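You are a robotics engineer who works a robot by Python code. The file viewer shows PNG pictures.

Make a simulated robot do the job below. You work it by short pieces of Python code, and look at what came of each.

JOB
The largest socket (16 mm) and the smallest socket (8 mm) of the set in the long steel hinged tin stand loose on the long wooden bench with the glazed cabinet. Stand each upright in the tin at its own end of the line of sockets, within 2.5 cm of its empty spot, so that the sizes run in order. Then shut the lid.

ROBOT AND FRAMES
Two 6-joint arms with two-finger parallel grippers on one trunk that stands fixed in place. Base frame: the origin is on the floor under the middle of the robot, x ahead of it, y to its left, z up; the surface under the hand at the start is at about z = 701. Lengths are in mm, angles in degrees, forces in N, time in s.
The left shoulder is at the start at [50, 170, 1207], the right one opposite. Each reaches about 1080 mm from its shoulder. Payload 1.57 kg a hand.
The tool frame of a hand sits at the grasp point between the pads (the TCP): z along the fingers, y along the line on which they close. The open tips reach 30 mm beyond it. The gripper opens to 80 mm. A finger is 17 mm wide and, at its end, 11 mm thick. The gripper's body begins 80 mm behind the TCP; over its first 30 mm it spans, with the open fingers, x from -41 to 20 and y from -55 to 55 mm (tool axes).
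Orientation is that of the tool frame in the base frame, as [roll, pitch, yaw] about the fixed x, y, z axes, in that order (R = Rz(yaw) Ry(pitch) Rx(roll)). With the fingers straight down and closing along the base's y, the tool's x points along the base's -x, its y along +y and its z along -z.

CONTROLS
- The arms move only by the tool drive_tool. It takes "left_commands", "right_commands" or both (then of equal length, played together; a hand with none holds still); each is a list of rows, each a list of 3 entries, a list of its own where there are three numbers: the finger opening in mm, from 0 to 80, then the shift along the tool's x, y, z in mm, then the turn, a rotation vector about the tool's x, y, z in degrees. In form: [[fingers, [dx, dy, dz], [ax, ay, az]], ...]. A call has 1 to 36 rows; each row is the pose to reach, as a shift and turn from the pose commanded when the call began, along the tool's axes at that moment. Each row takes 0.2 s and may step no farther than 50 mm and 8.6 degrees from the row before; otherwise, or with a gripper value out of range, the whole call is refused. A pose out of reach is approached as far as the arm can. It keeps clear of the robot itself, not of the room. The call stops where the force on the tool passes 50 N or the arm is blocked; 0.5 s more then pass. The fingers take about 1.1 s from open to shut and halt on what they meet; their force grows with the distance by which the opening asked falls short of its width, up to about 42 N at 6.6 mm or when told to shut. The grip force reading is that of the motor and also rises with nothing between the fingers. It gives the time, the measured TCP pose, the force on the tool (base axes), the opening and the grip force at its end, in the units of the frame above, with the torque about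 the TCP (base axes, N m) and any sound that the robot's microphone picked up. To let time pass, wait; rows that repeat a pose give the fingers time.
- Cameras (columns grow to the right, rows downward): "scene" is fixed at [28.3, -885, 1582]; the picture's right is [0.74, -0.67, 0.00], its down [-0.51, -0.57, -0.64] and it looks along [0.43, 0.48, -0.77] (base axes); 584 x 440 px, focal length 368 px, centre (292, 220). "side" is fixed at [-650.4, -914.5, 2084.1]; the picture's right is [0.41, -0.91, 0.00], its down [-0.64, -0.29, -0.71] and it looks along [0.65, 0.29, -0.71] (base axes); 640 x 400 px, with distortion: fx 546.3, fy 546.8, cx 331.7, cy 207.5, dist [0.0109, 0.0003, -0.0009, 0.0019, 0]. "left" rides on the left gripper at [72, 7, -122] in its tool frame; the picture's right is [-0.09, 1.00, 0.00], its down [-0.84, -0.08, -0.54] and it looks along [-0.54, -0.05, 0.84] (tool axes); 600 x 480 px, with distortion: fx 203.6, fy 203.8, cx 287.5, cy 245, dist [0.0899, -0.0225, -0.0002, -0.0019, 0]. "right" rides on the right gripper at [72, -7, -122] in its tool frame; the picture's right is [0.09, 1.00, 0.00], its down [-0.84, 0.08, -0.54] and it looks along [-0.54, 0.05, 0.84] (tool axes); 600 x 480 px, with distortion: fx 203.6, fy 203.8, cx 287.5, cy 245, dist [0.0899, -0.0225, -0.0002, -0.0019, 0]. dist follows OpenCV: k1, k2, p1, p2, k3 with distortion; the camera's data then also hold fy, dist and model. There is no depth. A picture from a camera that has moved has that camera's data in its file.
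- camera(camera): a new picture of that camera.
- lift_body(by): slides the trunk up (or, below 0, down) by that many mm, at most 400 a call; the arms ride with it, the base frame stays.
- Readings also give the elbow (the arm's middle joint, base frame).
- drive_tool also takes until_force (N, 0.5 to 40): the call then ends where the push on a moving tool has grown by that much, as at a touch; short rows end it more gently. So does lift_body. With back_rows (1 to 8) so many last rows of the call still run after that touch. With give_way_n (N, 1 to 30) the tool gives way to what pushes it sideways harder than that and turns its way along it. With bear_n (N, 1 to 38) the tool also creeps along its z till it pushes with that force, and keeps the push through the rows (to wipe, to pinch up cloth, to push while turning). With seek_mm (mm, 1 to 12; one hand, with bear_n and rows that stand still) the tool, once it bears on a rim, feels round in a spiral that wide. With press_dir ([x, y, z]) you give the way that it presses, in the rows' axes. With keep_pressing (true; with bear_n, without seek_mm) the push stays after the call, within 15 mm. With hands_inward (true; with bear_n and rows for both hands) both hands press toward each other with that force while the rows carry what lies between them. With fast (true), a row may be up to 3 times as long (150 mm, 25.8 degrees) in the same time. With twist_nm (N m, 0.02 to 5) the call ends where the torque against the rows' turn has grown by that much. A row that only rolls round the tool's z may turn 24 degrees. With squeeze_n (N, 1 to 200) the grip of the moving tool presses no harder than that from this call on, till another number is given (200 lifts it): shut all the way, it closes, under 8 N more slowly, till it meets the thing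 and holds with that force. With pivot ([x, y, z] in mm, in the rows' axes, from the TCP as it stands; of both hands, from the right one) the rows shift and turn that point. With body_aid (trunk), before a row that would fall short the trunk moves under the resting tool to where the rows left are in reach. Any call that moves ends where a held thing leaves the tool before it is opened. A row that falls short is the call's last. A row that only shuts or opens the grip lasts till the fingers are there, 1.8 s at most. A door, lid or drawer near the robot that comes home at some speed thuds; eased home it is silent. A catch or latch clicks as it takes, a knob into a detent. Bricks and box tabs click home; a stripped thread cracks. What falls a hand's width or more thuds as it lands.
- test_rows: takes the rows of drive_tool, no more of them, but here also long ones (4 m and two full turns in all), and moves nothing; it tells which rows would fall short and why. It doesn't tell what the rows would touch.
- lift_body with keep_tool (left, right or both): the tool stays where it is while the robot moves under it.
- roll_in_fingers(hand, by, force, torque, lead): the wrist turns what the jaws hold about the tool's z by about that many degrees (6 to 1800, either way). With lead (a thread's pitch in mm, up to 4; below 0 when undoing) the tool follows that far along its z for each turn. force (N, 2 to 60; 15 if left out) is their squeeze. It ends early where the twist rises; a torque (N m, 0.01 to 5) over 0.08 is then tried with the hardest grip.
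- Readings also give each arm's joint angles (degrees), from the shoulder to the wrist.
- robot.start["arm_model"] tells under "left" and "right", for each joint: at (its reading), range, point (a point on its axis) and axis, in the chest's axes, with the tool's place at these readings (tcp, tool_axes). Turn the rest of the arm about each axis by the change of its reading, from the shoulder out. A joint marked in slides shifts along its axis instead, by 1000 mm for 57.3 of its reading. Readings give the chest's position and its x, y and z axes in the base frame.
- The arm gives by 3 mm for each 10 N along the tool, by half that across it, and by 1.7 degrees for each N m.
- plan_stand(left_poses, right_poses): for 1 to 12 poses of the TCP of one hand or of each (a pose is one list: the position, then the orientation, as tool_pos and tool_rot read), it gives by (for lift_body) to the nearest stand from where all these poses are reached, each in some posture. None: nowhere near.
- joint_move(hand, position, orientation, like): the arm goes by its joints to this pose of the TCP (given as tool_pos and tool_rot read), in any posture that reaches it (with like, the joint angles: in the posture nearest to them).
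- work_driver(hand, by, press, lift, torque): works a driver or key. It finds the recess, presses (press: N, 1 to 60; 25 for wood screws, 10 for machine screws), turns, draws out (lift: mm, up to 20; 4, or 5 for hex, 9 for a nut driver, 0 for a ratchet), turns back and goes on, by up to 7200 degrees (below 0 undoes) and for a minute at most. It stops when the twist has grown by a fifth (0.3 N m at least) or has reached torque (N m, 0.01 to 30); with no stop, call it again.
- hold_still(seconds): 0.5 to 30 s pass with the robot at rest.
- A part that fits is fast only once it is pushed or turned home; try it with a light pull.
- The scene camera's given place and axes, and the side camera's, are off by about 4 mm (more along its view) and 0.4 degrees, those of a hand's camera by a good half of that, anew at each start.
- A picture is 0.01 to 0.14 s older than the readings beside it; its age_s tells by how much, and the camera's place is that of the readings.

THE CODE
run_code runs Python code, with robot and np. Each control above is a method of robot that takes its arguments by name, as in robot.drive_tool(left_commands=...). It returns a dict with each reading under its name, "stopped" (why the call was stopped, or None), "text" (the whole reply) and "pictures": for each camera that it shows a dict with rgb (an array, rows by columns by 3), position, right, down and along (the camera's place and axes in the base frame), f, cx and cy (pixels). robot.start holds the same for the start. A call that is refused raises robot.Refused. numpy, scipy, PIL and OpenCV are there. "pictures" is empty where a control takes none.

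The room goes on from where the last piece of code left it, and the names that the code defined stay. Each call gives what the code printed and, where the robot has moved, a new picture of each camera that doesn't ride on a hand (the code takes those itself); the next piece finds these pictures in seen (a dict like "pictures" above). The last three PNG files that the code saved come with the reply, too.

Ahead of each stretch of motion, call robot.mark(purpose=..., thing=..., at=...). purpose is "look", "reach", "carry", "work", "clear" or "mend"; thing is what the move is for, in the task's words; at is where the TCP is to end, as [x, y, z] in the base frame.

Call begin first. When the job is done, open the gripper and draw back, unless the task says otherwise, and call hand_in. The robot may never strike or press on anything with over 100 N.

Request:
begin()

```text
The code runs in /workdir/runs/start0.
t: 0.0
left_tool_pos: [793.7, 169.0, 987.3]
left_tool_rot: [180.0, 0.1, -180.0]
left_ft_force: [-0.2, 0.3, 0.1]
left_wrist_torque: [-0.02, 0.02, 0.02]
left_gripper_width: 79.8
left_grip_force: 0.0
left_joint angles: [0.0, 0.0, 8.9, 10.7, 0.0, -90.0, 0.0]
left_elbow: [694.9, 171.6, 1206.4]
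right_tool_pos: [540.6, -599.4, 986.3]
right_tool_rot: [180.0, 0.0, -180.0]
right_ft_force: [0.1, -1.2, -0.4]
right_wrist_torque: [0.0, 0.02, 0.03]
right_gripper_width: 80.1
right_grip_force: 0.1
right_joint angles: [41.2, 0.0, 6.4, 7.9, 0.0, -90.0, -41.2]
right_elbow: [464.4, -531.8, 1209.6]
trunk travel left (down, up): [-712.0, 258.0]
chest position: [-0.0, -1.4, 1206.2]
chest axes: [[1.0, 0.0002, -0.0006], [-0.0002, 1.0, 0.0006], [0.0006, -0.0006, 1.0]]
at 0 s; pictures: scene, side
```

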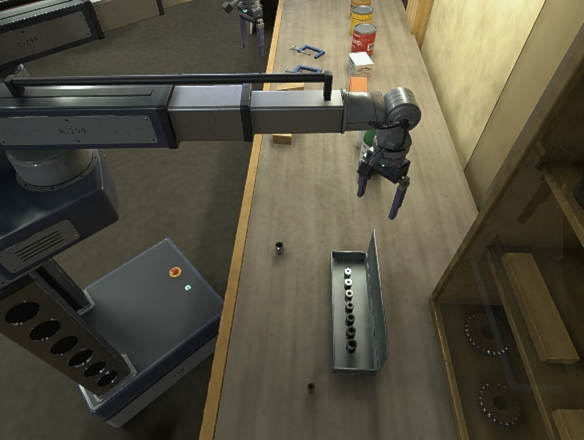

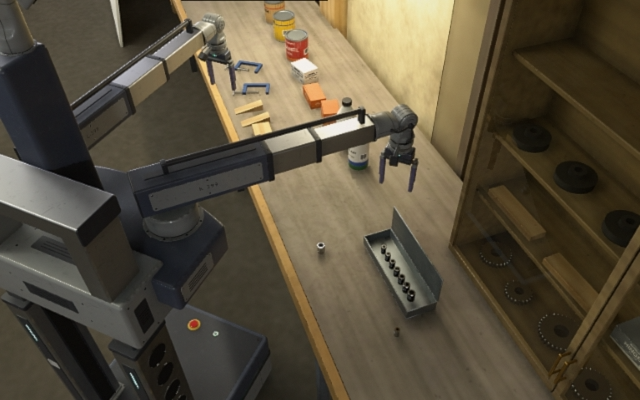

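```python
from PIL import Image
import cv2, json
s=robot.start
for k,v in s.items():
    if k not in('pictures','text'): print(k,v)
for k,p in s['pictures'].items():
    print(k,{a:b for a,b in p.items() if a!='rgb'})
def crop(p,box,sc,name):
    im=Image.fromarray(p['rgb']).crop(box); im=im.resize((im.width*sc,im.height*sc),Image.BICUBIC); im.save(name)
crop(s['pictures']['scene'],(250,210,420,410),6,'a.png')
crop(s['pictures']['side'],(300,190,470,350),6,'b.png')
r=robot.camera(camera='right')
print(r['text'])
Image.fromarray(r['pictures']['right']['rgb']).resize((1200,960),Image.BICUBIC).save('c.png')
```

```text
stopped None
t 0.0
left_tool_pos [793.7, 169.0, 987.3]
left_tool_rot [180.0, 0.1, -180.0]
left_ft_force [-0.2, 0.3, 0.1]
left_wrist_torque [-0.02, 0.02, 0.02]
left_gripper_width 79.8
left_grip_force 0.0
left_joint angles [0.0, 0.0, 8.9, 10.7, 0.0, -90.0, 0.0]
left_elbow [694.9, 171.6, 1206.4]
right_tool_pos [540.6, -599.4, 986.3]
right_tool_rot [180.0, 0.0, -180.0]
right_ft_force [0.1, -1.2, -0.4]
right_wrist_torque [0.0, 0.02, 0.03]
right_gripper_width 80.1
right_grip_force 0.1
right_joint angles [41.2, 0.0, 6.4, 7.9, 0.0, -90.0, -41.2]
right_elbow [464.4, -531.8, 1209.6]
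trunk travel left (down, up) [-712.0, 258.0]
chest position [-0.0, -1.4, 1206.2]
chest axes [[1.0, 0.0002, -0.0006], [-0.0002, 1.0, 0.0006], [0.0006, -0.0006, 1.0]]
arm_model {'left': {'at': [0.0, 0.0, 8.89, 10.74, 0.0, -90.0, 0.0], 'range': [[-107.0, 107.0], [0.0, 0.0], [0.0, 14.0], [0.0, 14.0], [-164.0, 164.0], [-115.0, 115.0], [-172.0, 172.0]], 'point': [[49.3, 170.7, -109.4], [49.3, 170.7, 0.6], [484.4, 170.7, 0.9], [691.9, 170.7, 1.0], [691.9, 170.7, 1.0], [791.9, 170.7, 1.1], [791.9, 170.7, -63.9]], 'axis': [[-0.0006, 0.0006, 1.0], [0.0, 0.0, 0.0], [1.0, 0.0, 0.0006], [1.0, 0.0, 0.0006], [-1.0, 0.0, -0.0006], [0.0, -1.0, 0.0006], [-0.0006, 0.0006, 1.0]], 'slides': [False, False, True, True, False, False, False], 'tcp': [792.0, 170.6, -218.9], 'tool_axes': [[-1.0, 0.0, -0.0006], [0.0, 1.0, -0.0006], [0.0006, -0.0006, -1.0]]}, 'right': {'at': [41.18, 0.0, 6.42, 7.91, 0.01, -89.97, -41.2], 'range': [[-107.0, 107.0], [0.0, 0.0], [0.0, 14.0], [0.0, 14.0], [-164.0, 164.0], [-115.0, 115.0], [-172.0, 172.0]], 'point': [[49.3, -169.3, -109.2], [49.3, -169.3, 0.8], [344.3, -427.4, 1.1], [463.2, -531.5, 1.3], [463.2, -531.5, 1.3], [538.5, -597.3, 1.4], [538.5, -597.3, -63.6]], 'axis': [[0.0006, -0.0006, -1.0], [0.0, 0.0, 0.0], [0.7526, -0.6585, 0.0008], [0.7526, -0.6585, 0.0008], [0.7526, -0.6585, 0.0008], [-0.6585, -0.7526, -0.0001], [0.0011, -0.0008, -1.0]], 'slides': [False, False, True, True, False, False, False], 'tcp': [538.7, -597.5, -218.6], 'tool_axes': [[-1.0, -0.0003, -0.0011], [-0.0003, 1.0, -0.0008], [0.0011, -0.0008, -1.0]]}}
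scene {'position': array([  28.3, -885. , 1582. ]), 'right': array([ 0.7446, -0.6675,  0.    ]), 'down': array([-0.5133, -0.5726, -0.6393]), 'along': array([ 0.4268,  0.4761, -0.7689]), 'f': 368.2, 'cx': 292.0, 'cy': 220.0, 'age_s': 0.03}
right {'position': array([ 468. , -605.1, 1106.1]), 'right': array([-9.320e-02,  9.956e-01,  5.000e-04]), 'down': array([0.8374, 0.0782, 0.5408]), 'along': array([ 0.5385,  0.0508, -0.8411]), 'f': 203.6, 'cx': 287.5, 'cy': 245.0, 'fy': 203.8, 'dist': array([ 0.0899, -0.0225, -0.0002, -0.0019,  0.    ]), 'model': 'radial', 'age_s': 0.024}
left {'position': array([ 722.3,  176.5, 1108.4]), 'right': array([0.0918, 0.9958, 0.0018]), 'down': array([ 0.8365, -0.0781,  0.5424]), 'along': array([ 0.5403, -0.0484, -0.8401]), 'f': 203.6, 'cx': 287.5, 'cy': 245.0, 'fy': 203.8, 'dist': array([ 0.0899, -0.0225, -0.0002, -0.0019,  0.    ]), 'model': 'radial', 'age_s': 0.044}
side {'position': array([-650.4, -914.5, 2084.1]), 'right': array([ 0.4098, -0.9122,  0.    ]), 'down': array([-0.6447, -0.2896, -0.7075]), 'along': array([ 0.6453,  0.2899, -0.7068]), 'f': 546.3, 'cx': 331.7, 'cy': 207.5, 'fy': 546.8, 'dist': array([ 0.0109,  0.0003, -0.0009,  0.0019,  0.    ]), 'model': 'radial', 'age_s': 0.037}
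taken
at 0 s; pictures: a.png, b.png, c.png
```

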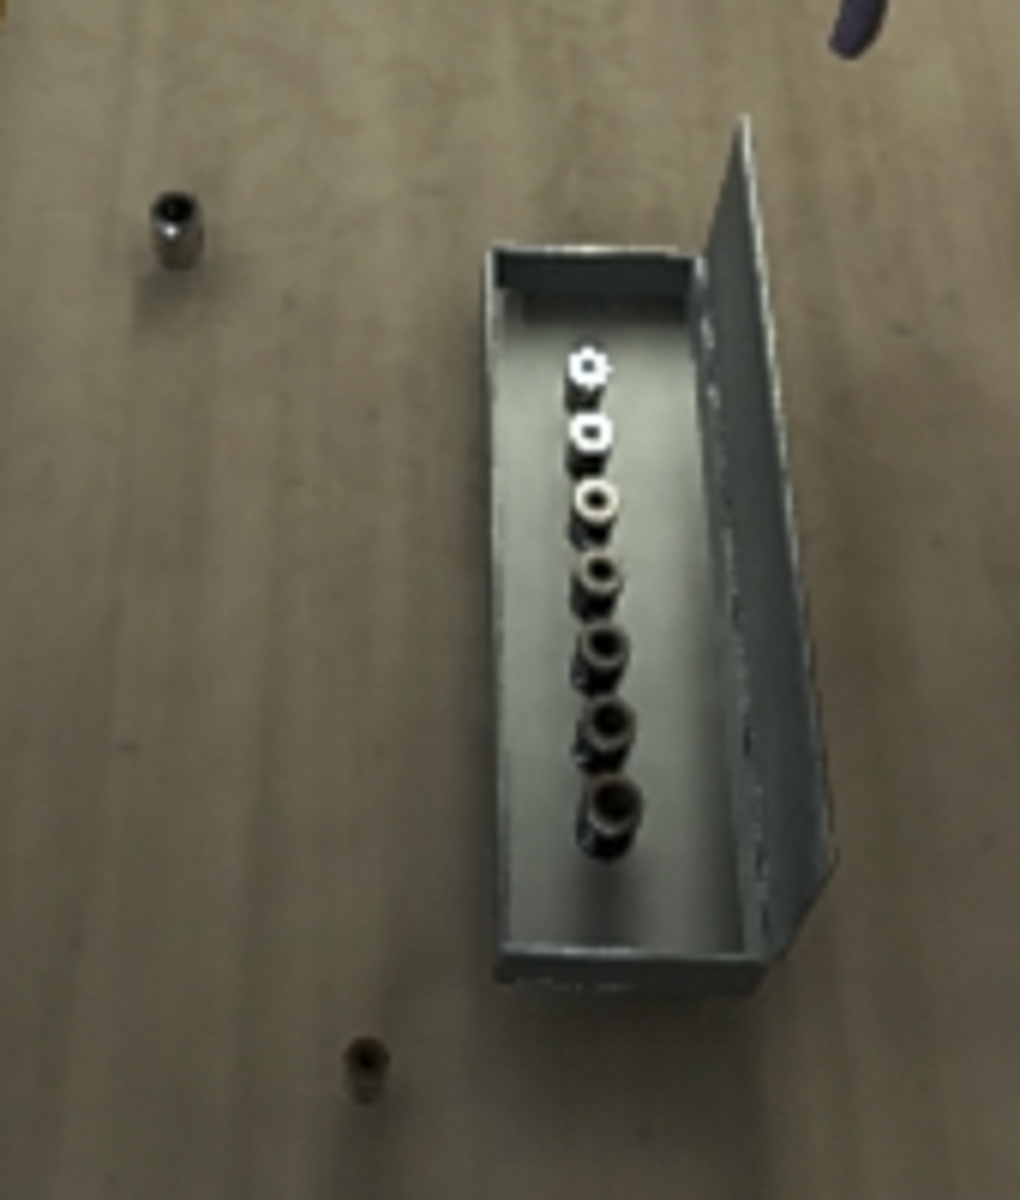

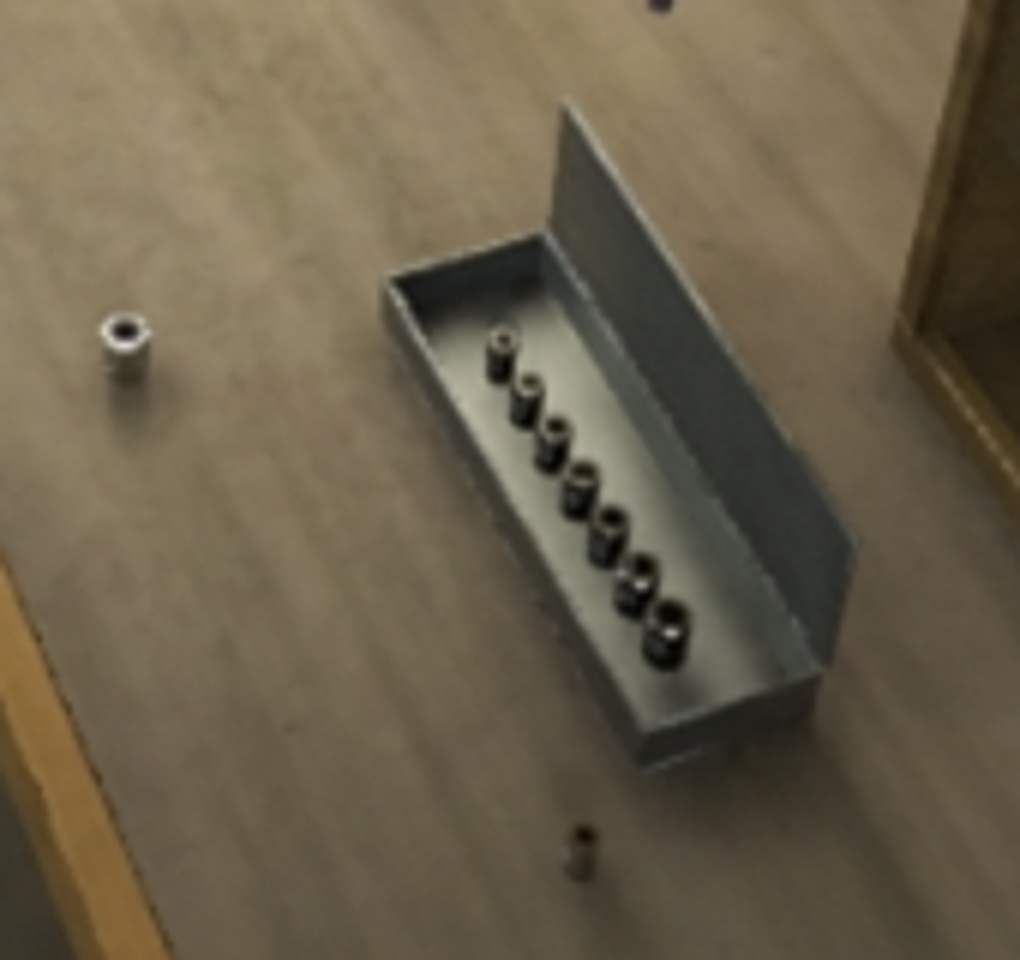

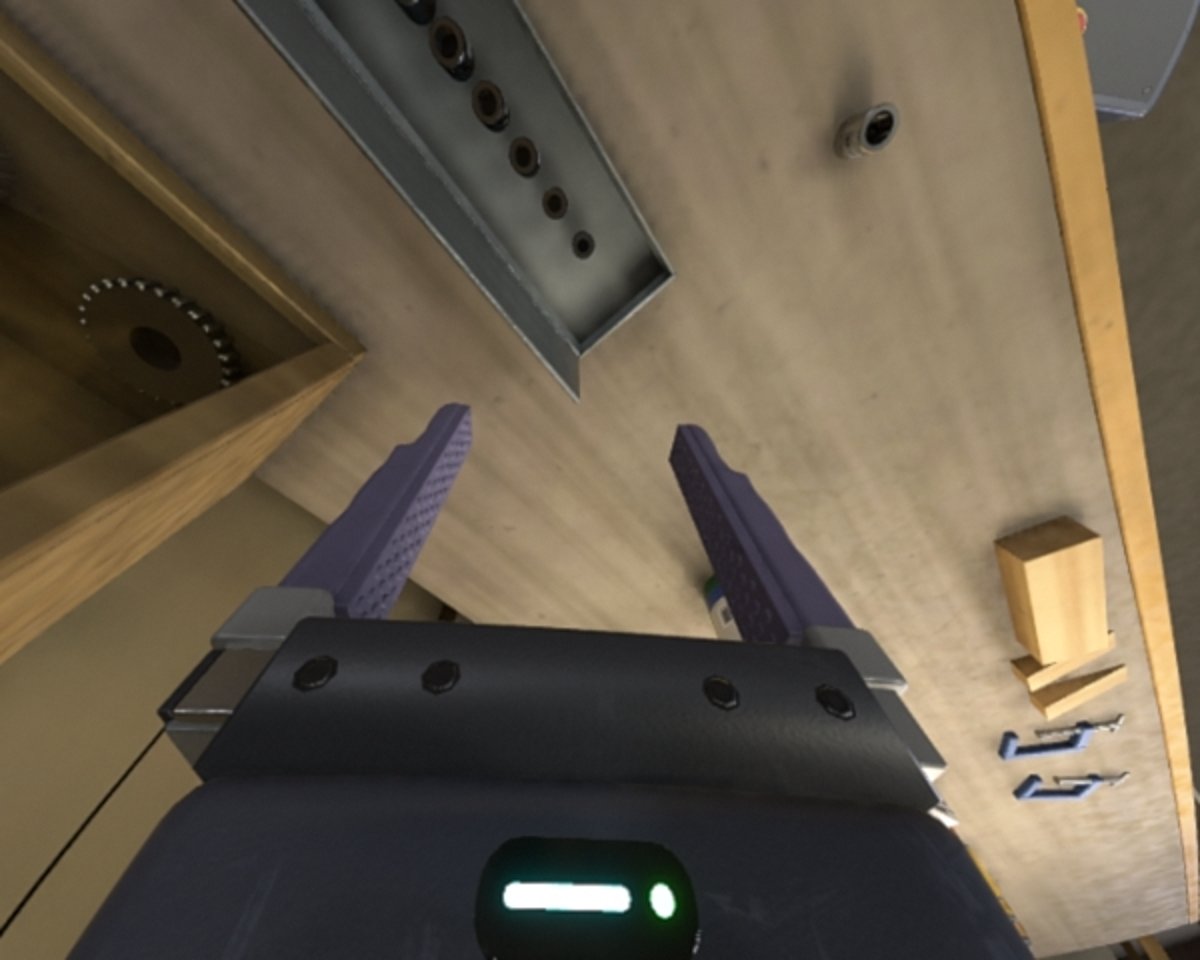

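```python
from scipy.spatial.transform import Rotation as Rot
P0=s['pictures']
def ray(p,u,v):
    K=np.array([[p['f'],0,p['cx']],[0,p.get('fy',p['f']),p['cy']],[0,0,1.]])
    d=np.array(p.get('dist',np.zeros(5)),float)
    x,y=cv2.undistortPointsIter(np.array([[[u,v]]],float),K,d,None,None,(3,100,1e-9))[0,0]
    w=x*np.array(p['right'])+y*np.array(p['down'])+np.array(p['along'])
    return np.array(p['position'],float),w/np.linalg.norm(w)
def onz(p,u,v,z):
    o,w=ray(p,u,v); return o+w*(z-o[2])/w[2]
def proj(p,X):
    X=np.atleast_2d(np.array(X,float))-p['position']
    c=np.stack([X@p['right'],X@p['down'],X@p['along']],1)
    K=np.array([[p['f'],0,p['cx']],[0,p.get('fy',p['f']),p['cy']],[0,0,1.]])
    return cv2.projectPoints(c,np.zeros(3),np.zeros(3),K,np.array(p.get('dist',np.zeros(5)),float))[0][:,0]
def tri(*obs):
    A=np.zeros((3,3));b=np.zeros(3);R=[]
    for p,u,v in obs:
        o,w=ray(p,u,v);M=np.eye(3)-np.outer(w,w);A+=M;b+=M@o;R.append((o,M))
    X=np.linalg.solve(A,b)
    return X.round(1),[round(float(np.linalg.norm(M@(X-o))),1) for o,M in R]
A=lambda x,y:(P0['scene'],250+(x+.5)/6-.5,210+(y+.5)/6-.5)
B=lambda x,y:(P0['side'],300+(x+.5)/6-.5,190+(y+.5)/6-.5)
C=lambda x,y:(P0['right'],(x+.5)/2-.5,(y+.5)/2-.5)
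print('big top',tri(A(176,209),B(125,331),C(880,127)))
print('small top',tri(A(367,1057),B(584,836)))
print('s9 top',tri(A(588,367),B(503,341),C(583,244)))
print('s10',tri(A(591,432),B(529,386),C(554,202)))
print('s11',tri(A(595,499),B(556,431),C(523,155)))
print('s12',tri(A(600,571),B(584,475),C(487,101)))
print('s13',tri(A(605,646),B(614,521),C(447,41)))
print('s14',tri(A(611,720),B(642,568)))
print('s15',tri(A(617,800),B(673,617)))
print('corner far front',tri(A(492,249),B(388,279),C(673,275)))
print('corner far hinge',tri(A(700,257),B(546,233),C(581,352)))
print('corner near front',tri(A(501,949),B(644,735)))
print('corner near hinge',tri(A(765,958),B(820,672)))
print('lid far',tri(A(745,117),B(566,99),C(579,402)))
print('lid near',tri(A(836,855),B(857,545)))
print('bottom near front',tri(A(497,980),B(642,772)))
for uv in [(204,420),(235,250),(262,120),(277,20)]: print('edge',onz(P0['scene'],*uv,701))
print('cab', onz(P0['scene'],431,298,701), onz(P0['side'],450,246,701))
r=robot.test_rows(right_commands=[[80,[0,0,100],[0,0,0]],[80,[0,0,250],[0,0,0]]]);print(r['text'])
Image.fromarray(P0['left']['rgb']).resize((1200,960),Image.BICUBIC).save('c.png')
Image.fromarray(P0['scene']['rgb']).resize((1168,880),Image.BICUBIC).save('a.png')
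Image.fromarray(P0['side']['rgb']).resize((1280,800),Image.BICUBIC).save('b.png')
```

```text
big top (array([ 405.9, -405.1,  738.9]), [2.8, 5.3, 5.5])
small top (array([ 219.2, -732.3,  720.2]), [2.4, 2.4])
s9 top (array([ 482.3, -594.7,  744.6]), [3.5, 5.1, 3.1])
s10 (array([ 459.8, -617.7,  743.1]), [3.4, 5.0, 3.1])
s11 (array([ 437.5, -640.5,  742.1]), [3.5, 4.7, 2.5])
s12 (array([ 414.7, -663.9,  742.5]), [3.3, 4.4, 2.0])
s13 (array([ 392.1, -687.3,  742.2]), [3.1, 3.6, 1.2])
s14 (array([ 382.9, -705.6,  720.2]), [1.5, 1.5])
s15 (array([ 359.7, -729.8,  720.6]), [1.4, 1.4])
corner far front (array([ 496.3, -522.6,  745.5]), [3.0, 5.2, 4.1])
corner far hinge (array([ 557.5, -590.8,  753.9]), [4.6, 4.5, 1.9])
corner near front (array([ 282.3, -740. ,  725.7]), [1.5, 1.5])
corner near hinge (array([ 353.7, -808.4,  726.4]), [1.9, 1.9])
lid far (array([ 563.1, -592. ,  853.2]), [3.5, 4.3, 2.1])
lid near (array([ 363.7, -810.7,  819.1]), [1.7, 1.7])
bottom near front (array([ 281.4, -742.2,  696.1]), [1.5, 1.5])
edge [   4.63974165 -628.78324705  701.        ]
edge [ 317.72295145 -313.27582122  701.        ]
edge [776.49733425 130.27711562 701.        ]
edge [1439.26416582  816.47623591  701.        ]
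cab [ 612.00015903 -784.84211902  701.        ] [ 608.27781591 -782.28466685  701.        ]
right hand would fall short: row 1, 2 (row 1: the arm can't take that pose from this posture; short by 100.0 mm and 0.0 degrees; the last pose is in reach with the trunk moved by -250.0 mm; with body_aid the robot looks for a place from which the rows are in reach)
at 0 s; pictures: scene, side, c.png, a.png, b.png
```

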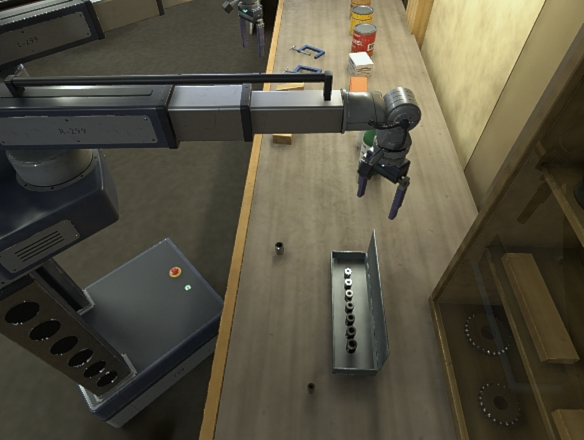

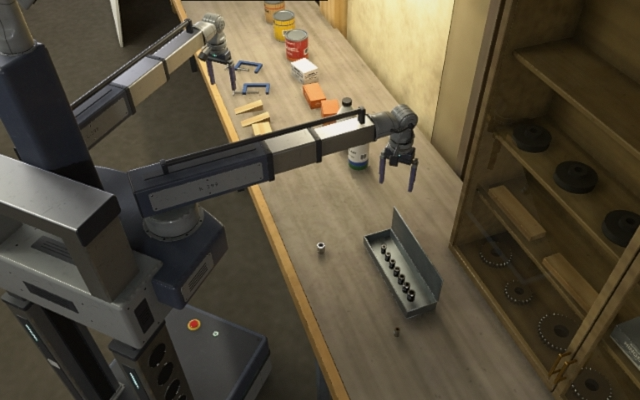

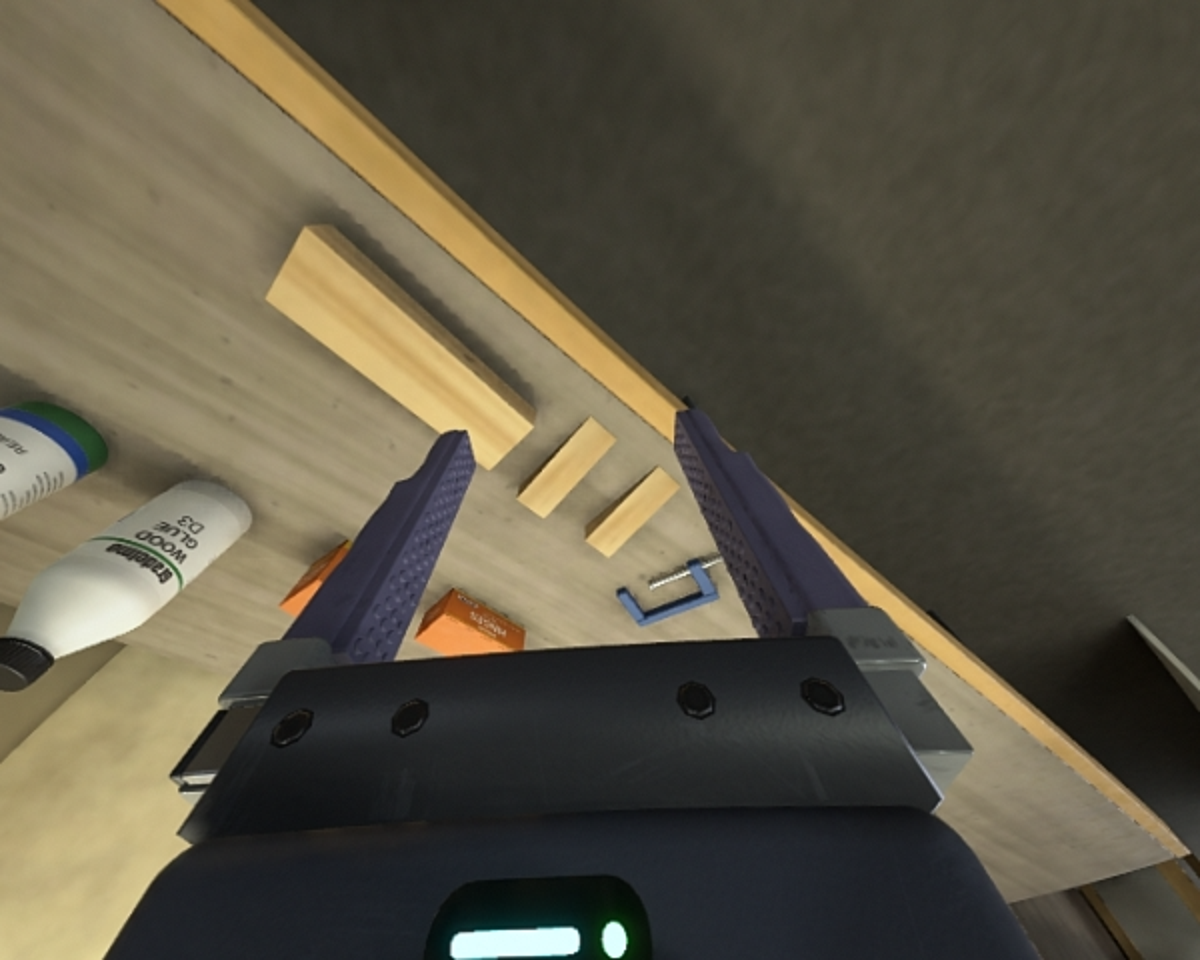

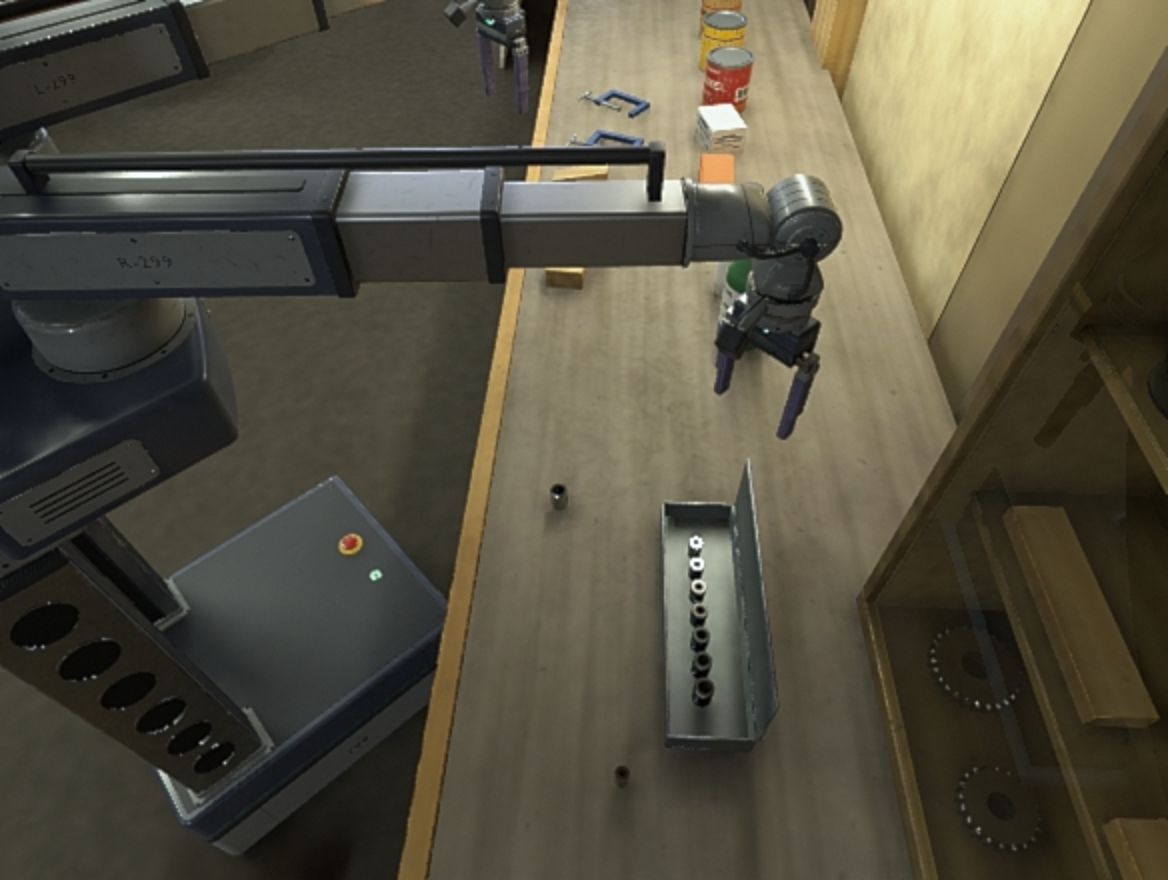

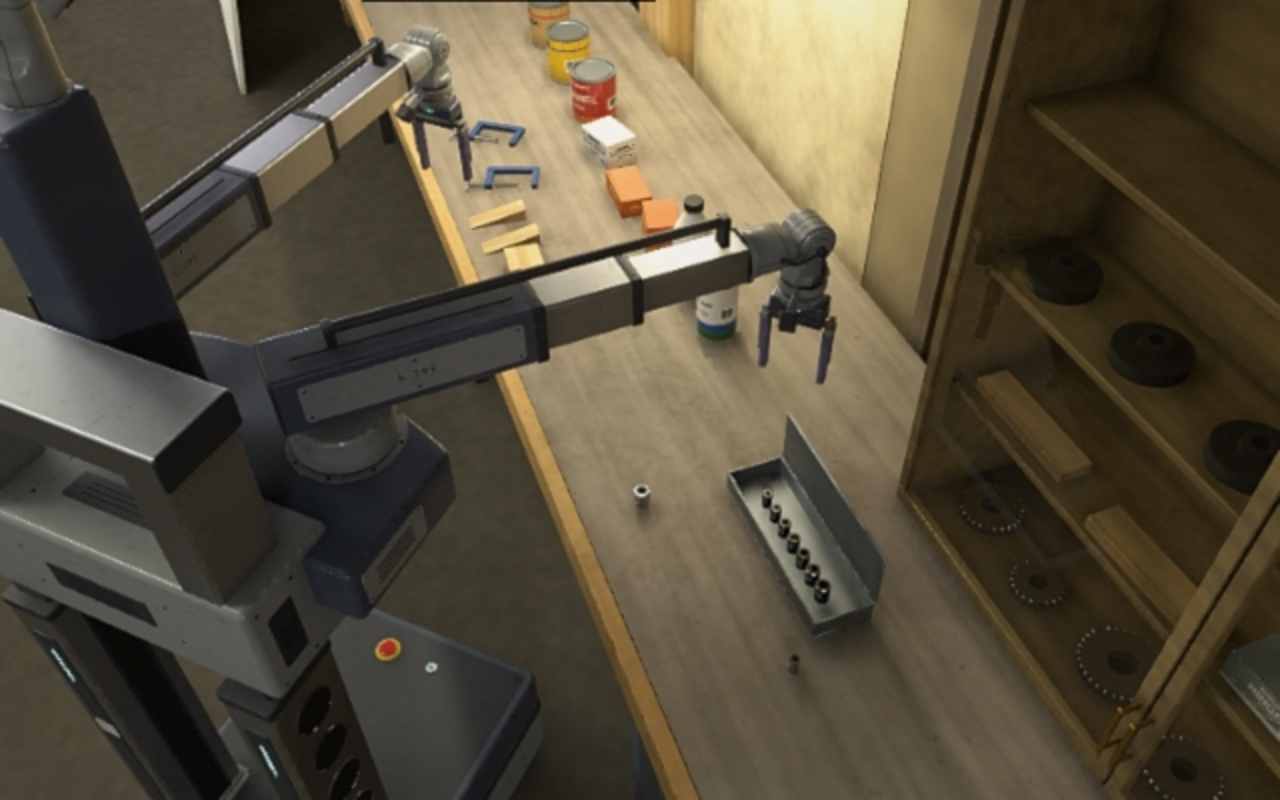

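```python
for z in (725,730,735):
    print(z,'big',onz(*C(880,127),z).round(1),onz(*A(176,209),z).round(1),onz(*B(125,331),z).round(1))
    print(z,'s9',onz(*C(583,244),z).round(1),onz(*A(588,367),z).round(1),onz(*B(503,341),z).round(1))
    print(z,'s13',onz(*C(447,41),z).round(1),onz(*A(605,646),z).round(1),onz(*B(614,521),z).round(1))
    print(z,'small',onz(*A(367,1057),z).round(1),onz(*B(584,836),z).round(1))
L=lambda x,y:(P0['left'],(x+.5)/2-.5,(y+.5)/2-.5)
for xy in [(328,225),(536,412),(590,418),(250,0),(688,402),(160,0),(672,440)]:
    print(xy,onz(*L(*xy),701).round(0))
for dz in (3,10,30,-10,-30):
    print(dz,robot.test_rows(right_commands=[[80,[0,0,dz],[0,0,0]]])['text'])
crop(P0['right'],(100,0,360,220),5,'a.png')
crop(P0['right'],(400,30,470,100),12,'b.png')
print(robot.plan_stand(right_poses=[[405,-405,740,180,0,-135],[335,-750,740,180,0,-135],[219,-732,740,180,0,-135],[505,-572,740,180,0,-135]])['text'])
```

```text
725 big [ 402.2 -403.6  725. ] [ 415.2 -397.1  725. ] [ 416.9 -394.2  725. ]
725 s9 [ 482.6 -597.4  725. ] [ 496.7 -588.6  725. ] [ 495.2 -586.   725. ]
725 s13 [ 387.9 -692.4  725. ] [ 402.4 -684.9  725. ] [ 402.6 -681.8  725. ]
725 small [ 217.8 -735.5  725. ] [ 216.6 -730.5  725. ]
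730 big [ 403.  -406.3  730. ] [ 413. -400.  730.] [ 413.  -396.1  730. ]
730 s9 [ 482.4 -597.5  730. ] [ 494.  -590.3  730. ] [ 491.  -587.2  730. ]
730 s13 [ 388.9 -691.2  730. ] [ 400.2 -686.1  730. ] [ 398.8 -682.6  730. ]
730 small [ 216.7 -736.4  730. ] [ 213.4 -731.2  730. ]
735 big [ 403.9 -408.9  735. ] [ 410.7 -402.8  735. ] [ 409.  -398.1  735. ]
735 s9 [ 482.2 -597.6  735. ] [ 491.3 -592.1  735. ] [ 486.8 -588.4  735. ]
735 s13 [ 390.  -690.1  735. ] [ 398.  -687.2  735. ] [ 394.9 -683.5  735. ]
735 small [ 215.6 -737.2  735. ] [ 210.2 -731.9  735. ]
(328, 225) [712. -22. 701.]
(536, 412) [882. 121. 701.]
(590, 418) [894. 177. 701.]
(250, 0) [595. -18. 701.]
(688, 402) [887. 279. 701.]
(160, 0) [591. -75. 701.]
(672, 440) [929. 265. 701.]
3 every row is in reach
10 right hand would fall short: row 1 (row 1: the arm can't take that pose from this posture; short by 10.0 mm and 0.0 degrees; no clear posture reaches the last pose from here; with body_aid the robot looks for a place from which the rows are in reach)
30 right hand would fall short: row 1 (row 1: the arm can't take that pose from this posture; short by 30.0 mm and 0.0 degrees; no clear posture reaches the last pose from here; with body_aid the robot looks for a place from which the rows are in reach)
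-10 right hand would fall short: row 1 (row 1: the arm can't take that pose from this posture; short by 10.0 mm and 0.0 degrees; no clear posture reaches the last pose from here; with body_aid the robot looks for a place from which the rows are in reach)
-30 right hand would fall short: row 1 (row 1: the arm can't take that pose from this posture; short by 30.0 mm and 0.0 degrees; no clear posture reaches the last pose from here; it does with the tool turned by [-30.0, 0.0, 0.0] degrees about the base axes; with body_aid the robot looks for a place from which the rows are in reach)
by: None
at 0 s; pictures: scene, side, a.png, b.png
```

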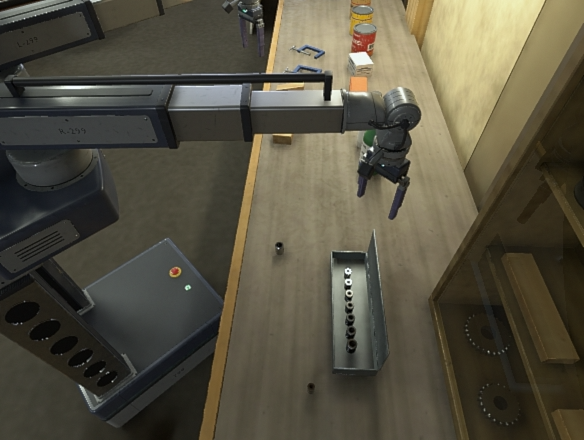

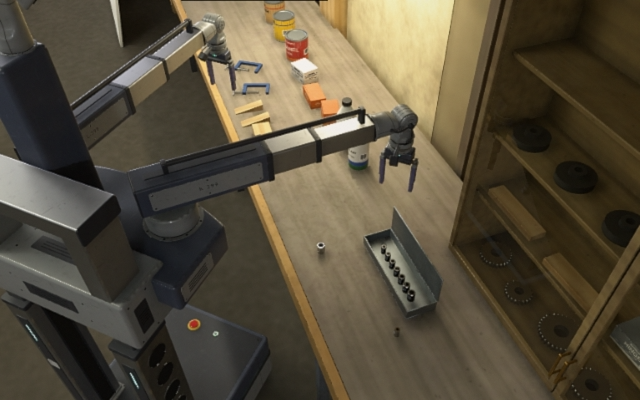

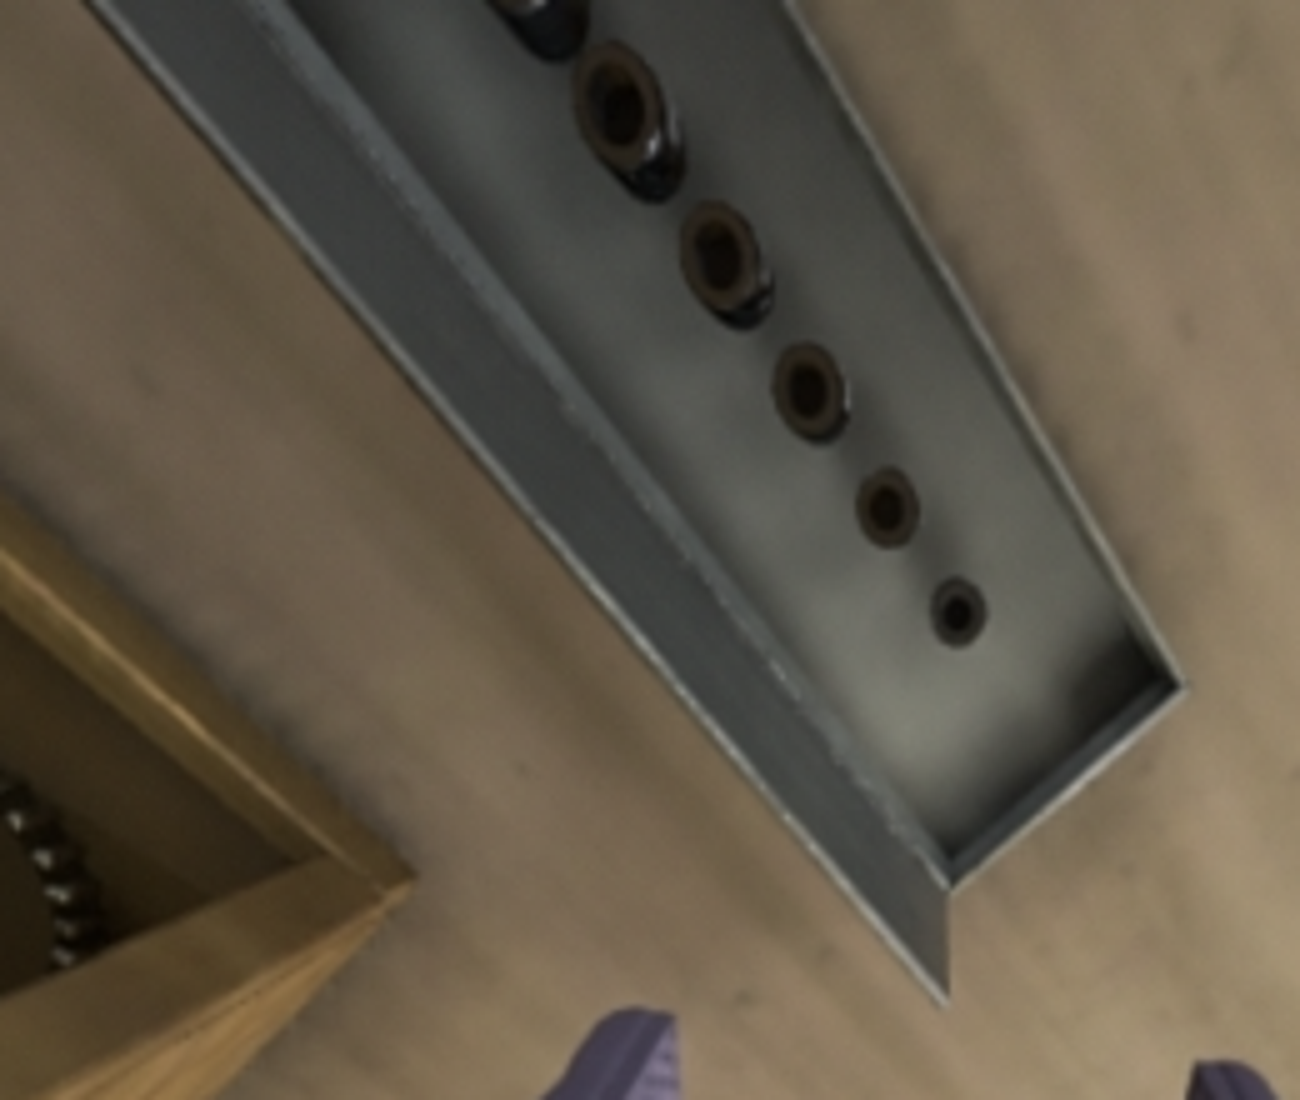

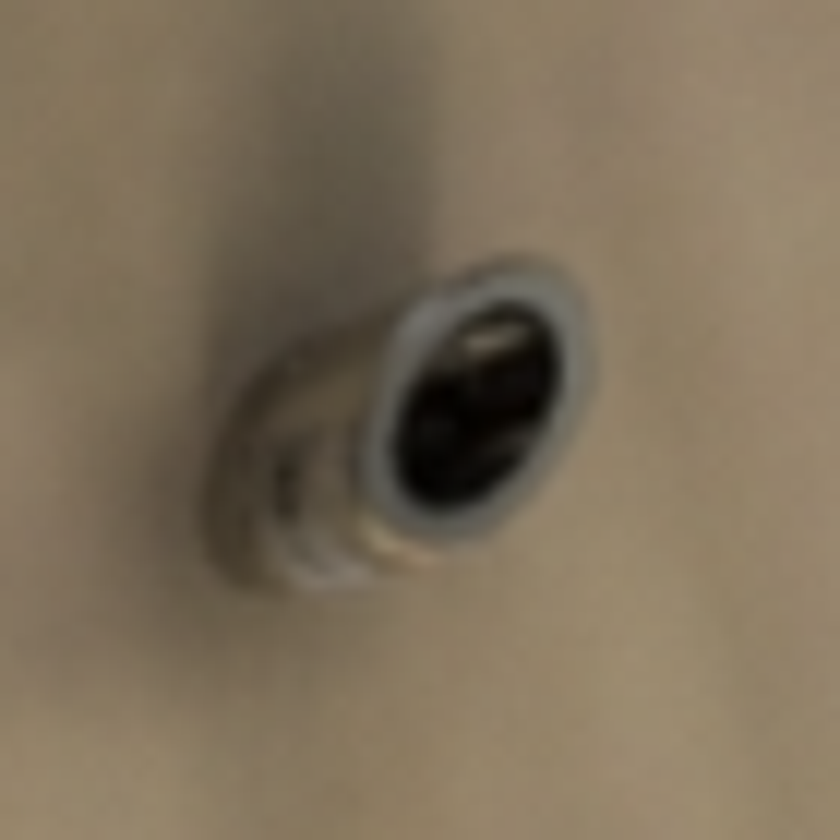

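```python
last=dict(s)
def upd(r):
    global last
    last={**last,**{k:v for k,v in r.items() if k!='pictures'}}
    print('stopped',r.get('stopped'),'|',{k:r[k] for k in r if k.startswith('right_') and 'elbow' not in k}, 't',r.get('t'), 'L',r.get('left_tool_pos'), [ (k,r[k]) for k in r if 'sound' in k])
    return r
def pose(h='right'):
    return np.array(last[h+'_tool_pos'],float),Rot.from_euler('xyz',last[h+'_tool_rot'],degrees=True)
def rows_from(poses,h='right'):
    p0,R0=pose(h)
    return [[float(g),[float(x) for x in R0.inv().apply(np.array(p)-p0)],[float(x) for x in (R0.inv()*R).as_rotvec(degrees=True)]] for g,p,R in poses]
def ease(n):
    t=np.arange(1,n+1)/n
    return 0.5*t+0.5*(3*t**2-2*t**3)
def line(p1,R1,g,n=None,h='right',g0=None,v=35,w=6):
    p0,R0=pose(h); p1=np.array(list(p1)+([p0[2]] if len(p1)==2 else []),float)
    if R1 is None: R1=R0
    rv=(R0.inv()*R1).as_rotvec()
    if n is None: n=int(max(2,np.ceil(np.linalg.norm(p1-p0)/v),np.ceil(np.degrees(np.linalg.norm(rv))/w)))
    return rows_from([(g,p0+(p1-p0)*e,R0*Rot.from_rotvec(rv*e)) for e in ease(n)],h)
Rd=Rot.from_euler('xyz',[180,0,-135],degrees=True)
print(Rd.as_matrix().round(2))
for xy in [(335,-750),(215,-737),(505,-572)]:
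    print(robot.test_rows(right_commands=line(xy,Rd,44))['text'])
rr=line((403,-405),Rd,44,n=9); ll=line((620,169),None,80,n=9,h='left')
t=robot.test_rows(right_commands=rr,left_commands=ll)['text'];print(t)
H=[P0['right']]
def snap(name='c.png',sc=2):
    p=robot.camera(camera='right')['pictures']['right'];p['tool']=pose();H.append(p)
    Image.fromarray(p['rgb']).resize((600*sc,480*sc),Image.BICUBIC).save(name);print('H',len(H)-1,p['position']);return p
H[0]['tool']=pose()
if 'every row' in t:
    robot.mark(purpose='reach',thing='largest socket (16 mm)',at=[403,-405,740])
    upd(robot.drive_tool(right_commands=rr,left_commands=ll))
    snap()
```

```text
[[-0.71 -0.71 -0.  ]
 [-0.71  0.71  0.  ]
 [ 0.    0.   -1.  ]]
every row is in reach
every row is in reach
every row is in reach
every row is in reach
stopped None | {'right_tool_pos': [402.4, -403.3, 987.3], 'right_tool_rot': [-179.9, 0.2, -134.9], 'right_ft_force': [-0.7, 0.4, 0.5], 'right_wrist_torque': [-0.01, -0.02, 0.0], 'right_gripper_width': 44.0, 'right_grip_force': 0.2, 'right_joint angles': [33.7, 0.0, 0.1, 1.1, 0.2, -89.9, -78.8]} t 3.0 L [620.2, 169.7, 986.8] []
H 1 [ 355.  -459.7 1108.7]
at 3 s; pictures: scene, side, c.png
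```

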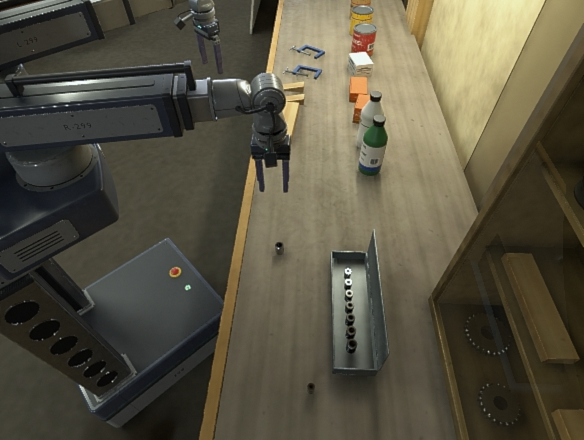

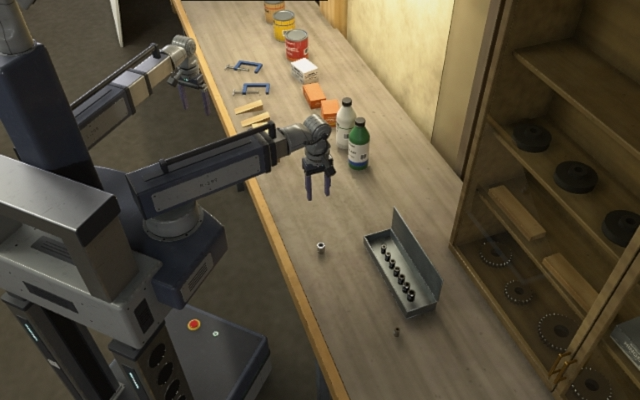

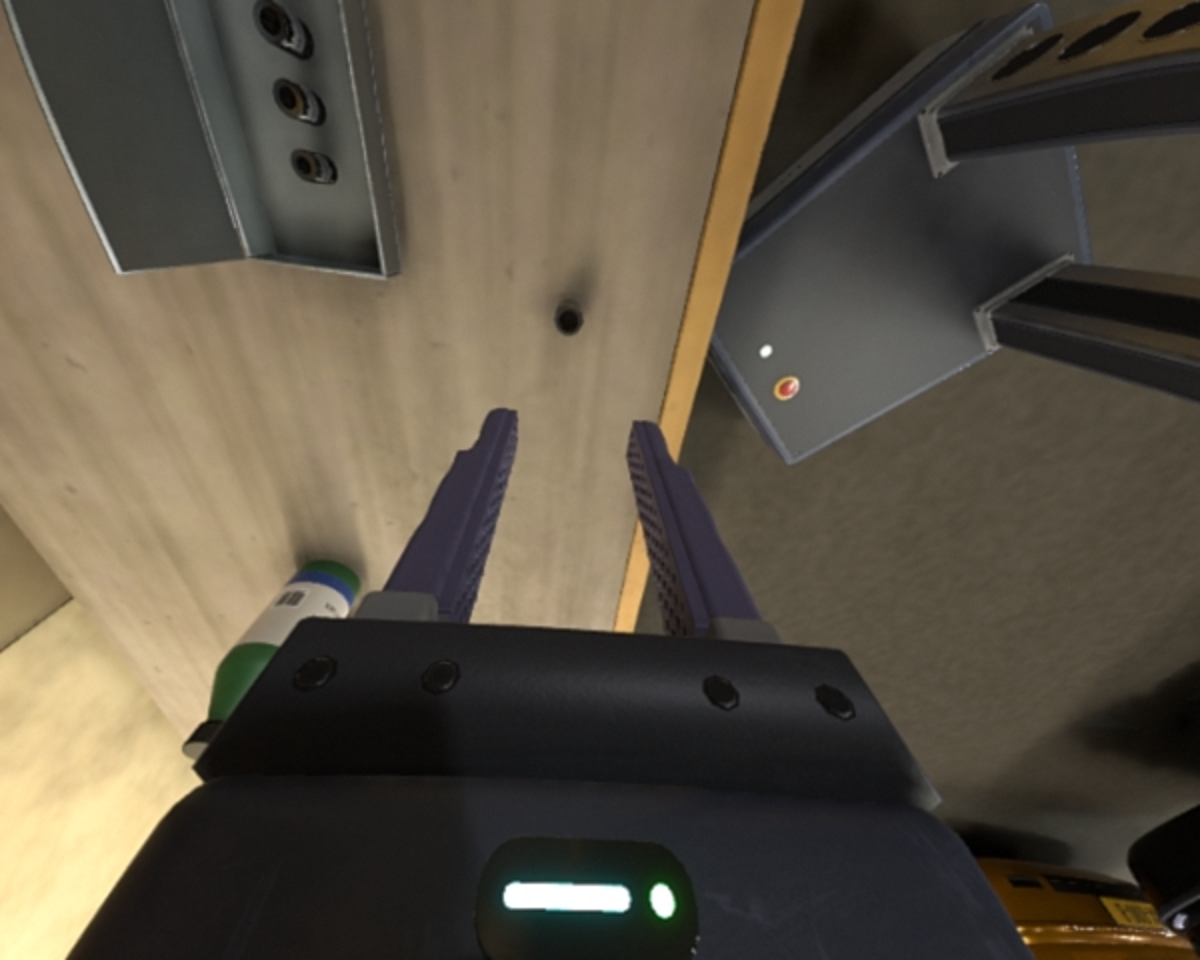

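```python
def Hh(i,x,y): return (H[i],(x+.5)/2-.5,(y+.5)/2-.5)
print('big',tri(Hh(0,880,127),Hh(1,568.5,320.5)))
print('s9',tri(Hh(0,583,244),Hh(1,304,164)))
print('s10',tri(Hh(0,554,202),Hh(1,288,97)))
print('s11',tri(Hh(0,523,155),Hh(1,270,20)))
print('ff',tri(Hh(0,675,274),Hh(1,386,278)))
print('fh',tri(Hh(0,580,355),Hh(1,247,258)))
print('lid',tri(Hh(0,579,402),Hh(1,118,273)))
def t2b(i,X): p,R=H[i]['tool'];return p+R.apply(X)
def overlay(i,pts,box,sc,name,p=None):
    from PIL import ImageDraw
    p=p or H[i]
    im=Image.fromarray(p['rgb']).crop(box); im=im.resize((im.width*sc,im.height*sc),Image.BICUBIC)
    im=Image.fromarray((255*(np.array(im)/255.)**0.7).astype(np.uint8)); d=ImageDraw.Draw(im)
    if len(pts):
      for u,v in proj(p,pts):
        x=(u-box[0]+.5)*sc-.5;y=(v-box[1]+.5)*sc-.5;d.ellipse((x-2,y-2,x+2,y+2),fill='red')
    im.save(name)
overlay(1,t2b(1,[[a*8.5,b*22,30] for a in(-1,1) for b in(-1,1)]),(220,130,360,270),8,'a.png')
overlay(0,t2b(0,[[a*8.5,b*40,30] for a in(-1,1) for b in(-1,1)]+[[20,b*55,-80] for b in(-1,1)]+[[20,b*55,-110] for b in(-1,1)]),(60,180,520,480),3,'b.png')
```

```text
big (array([ 404.7, -410.4,  738.2]), [0.4, 0.4])
s9 (array([ 482.4, -597.5,  739.1]), [0.4, 0.4])
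s10 (array([ 459.8, -620.7,  738.8]), [0.4, 0.4])
s11 (array([ 437. , -643.2,  740.2]), [0.0, 0.0])
ff (array([ 495.7, -523.6,  740.7]), [0.9, 0.9])
fh (array([ 561.1, -591.6,  747.8]), [1.3, 1.3])
lid (array([ 565.5, -593.2,  845.7]), [0.6, 0.6])
at 3 s; pictures: a.png, b.png
```

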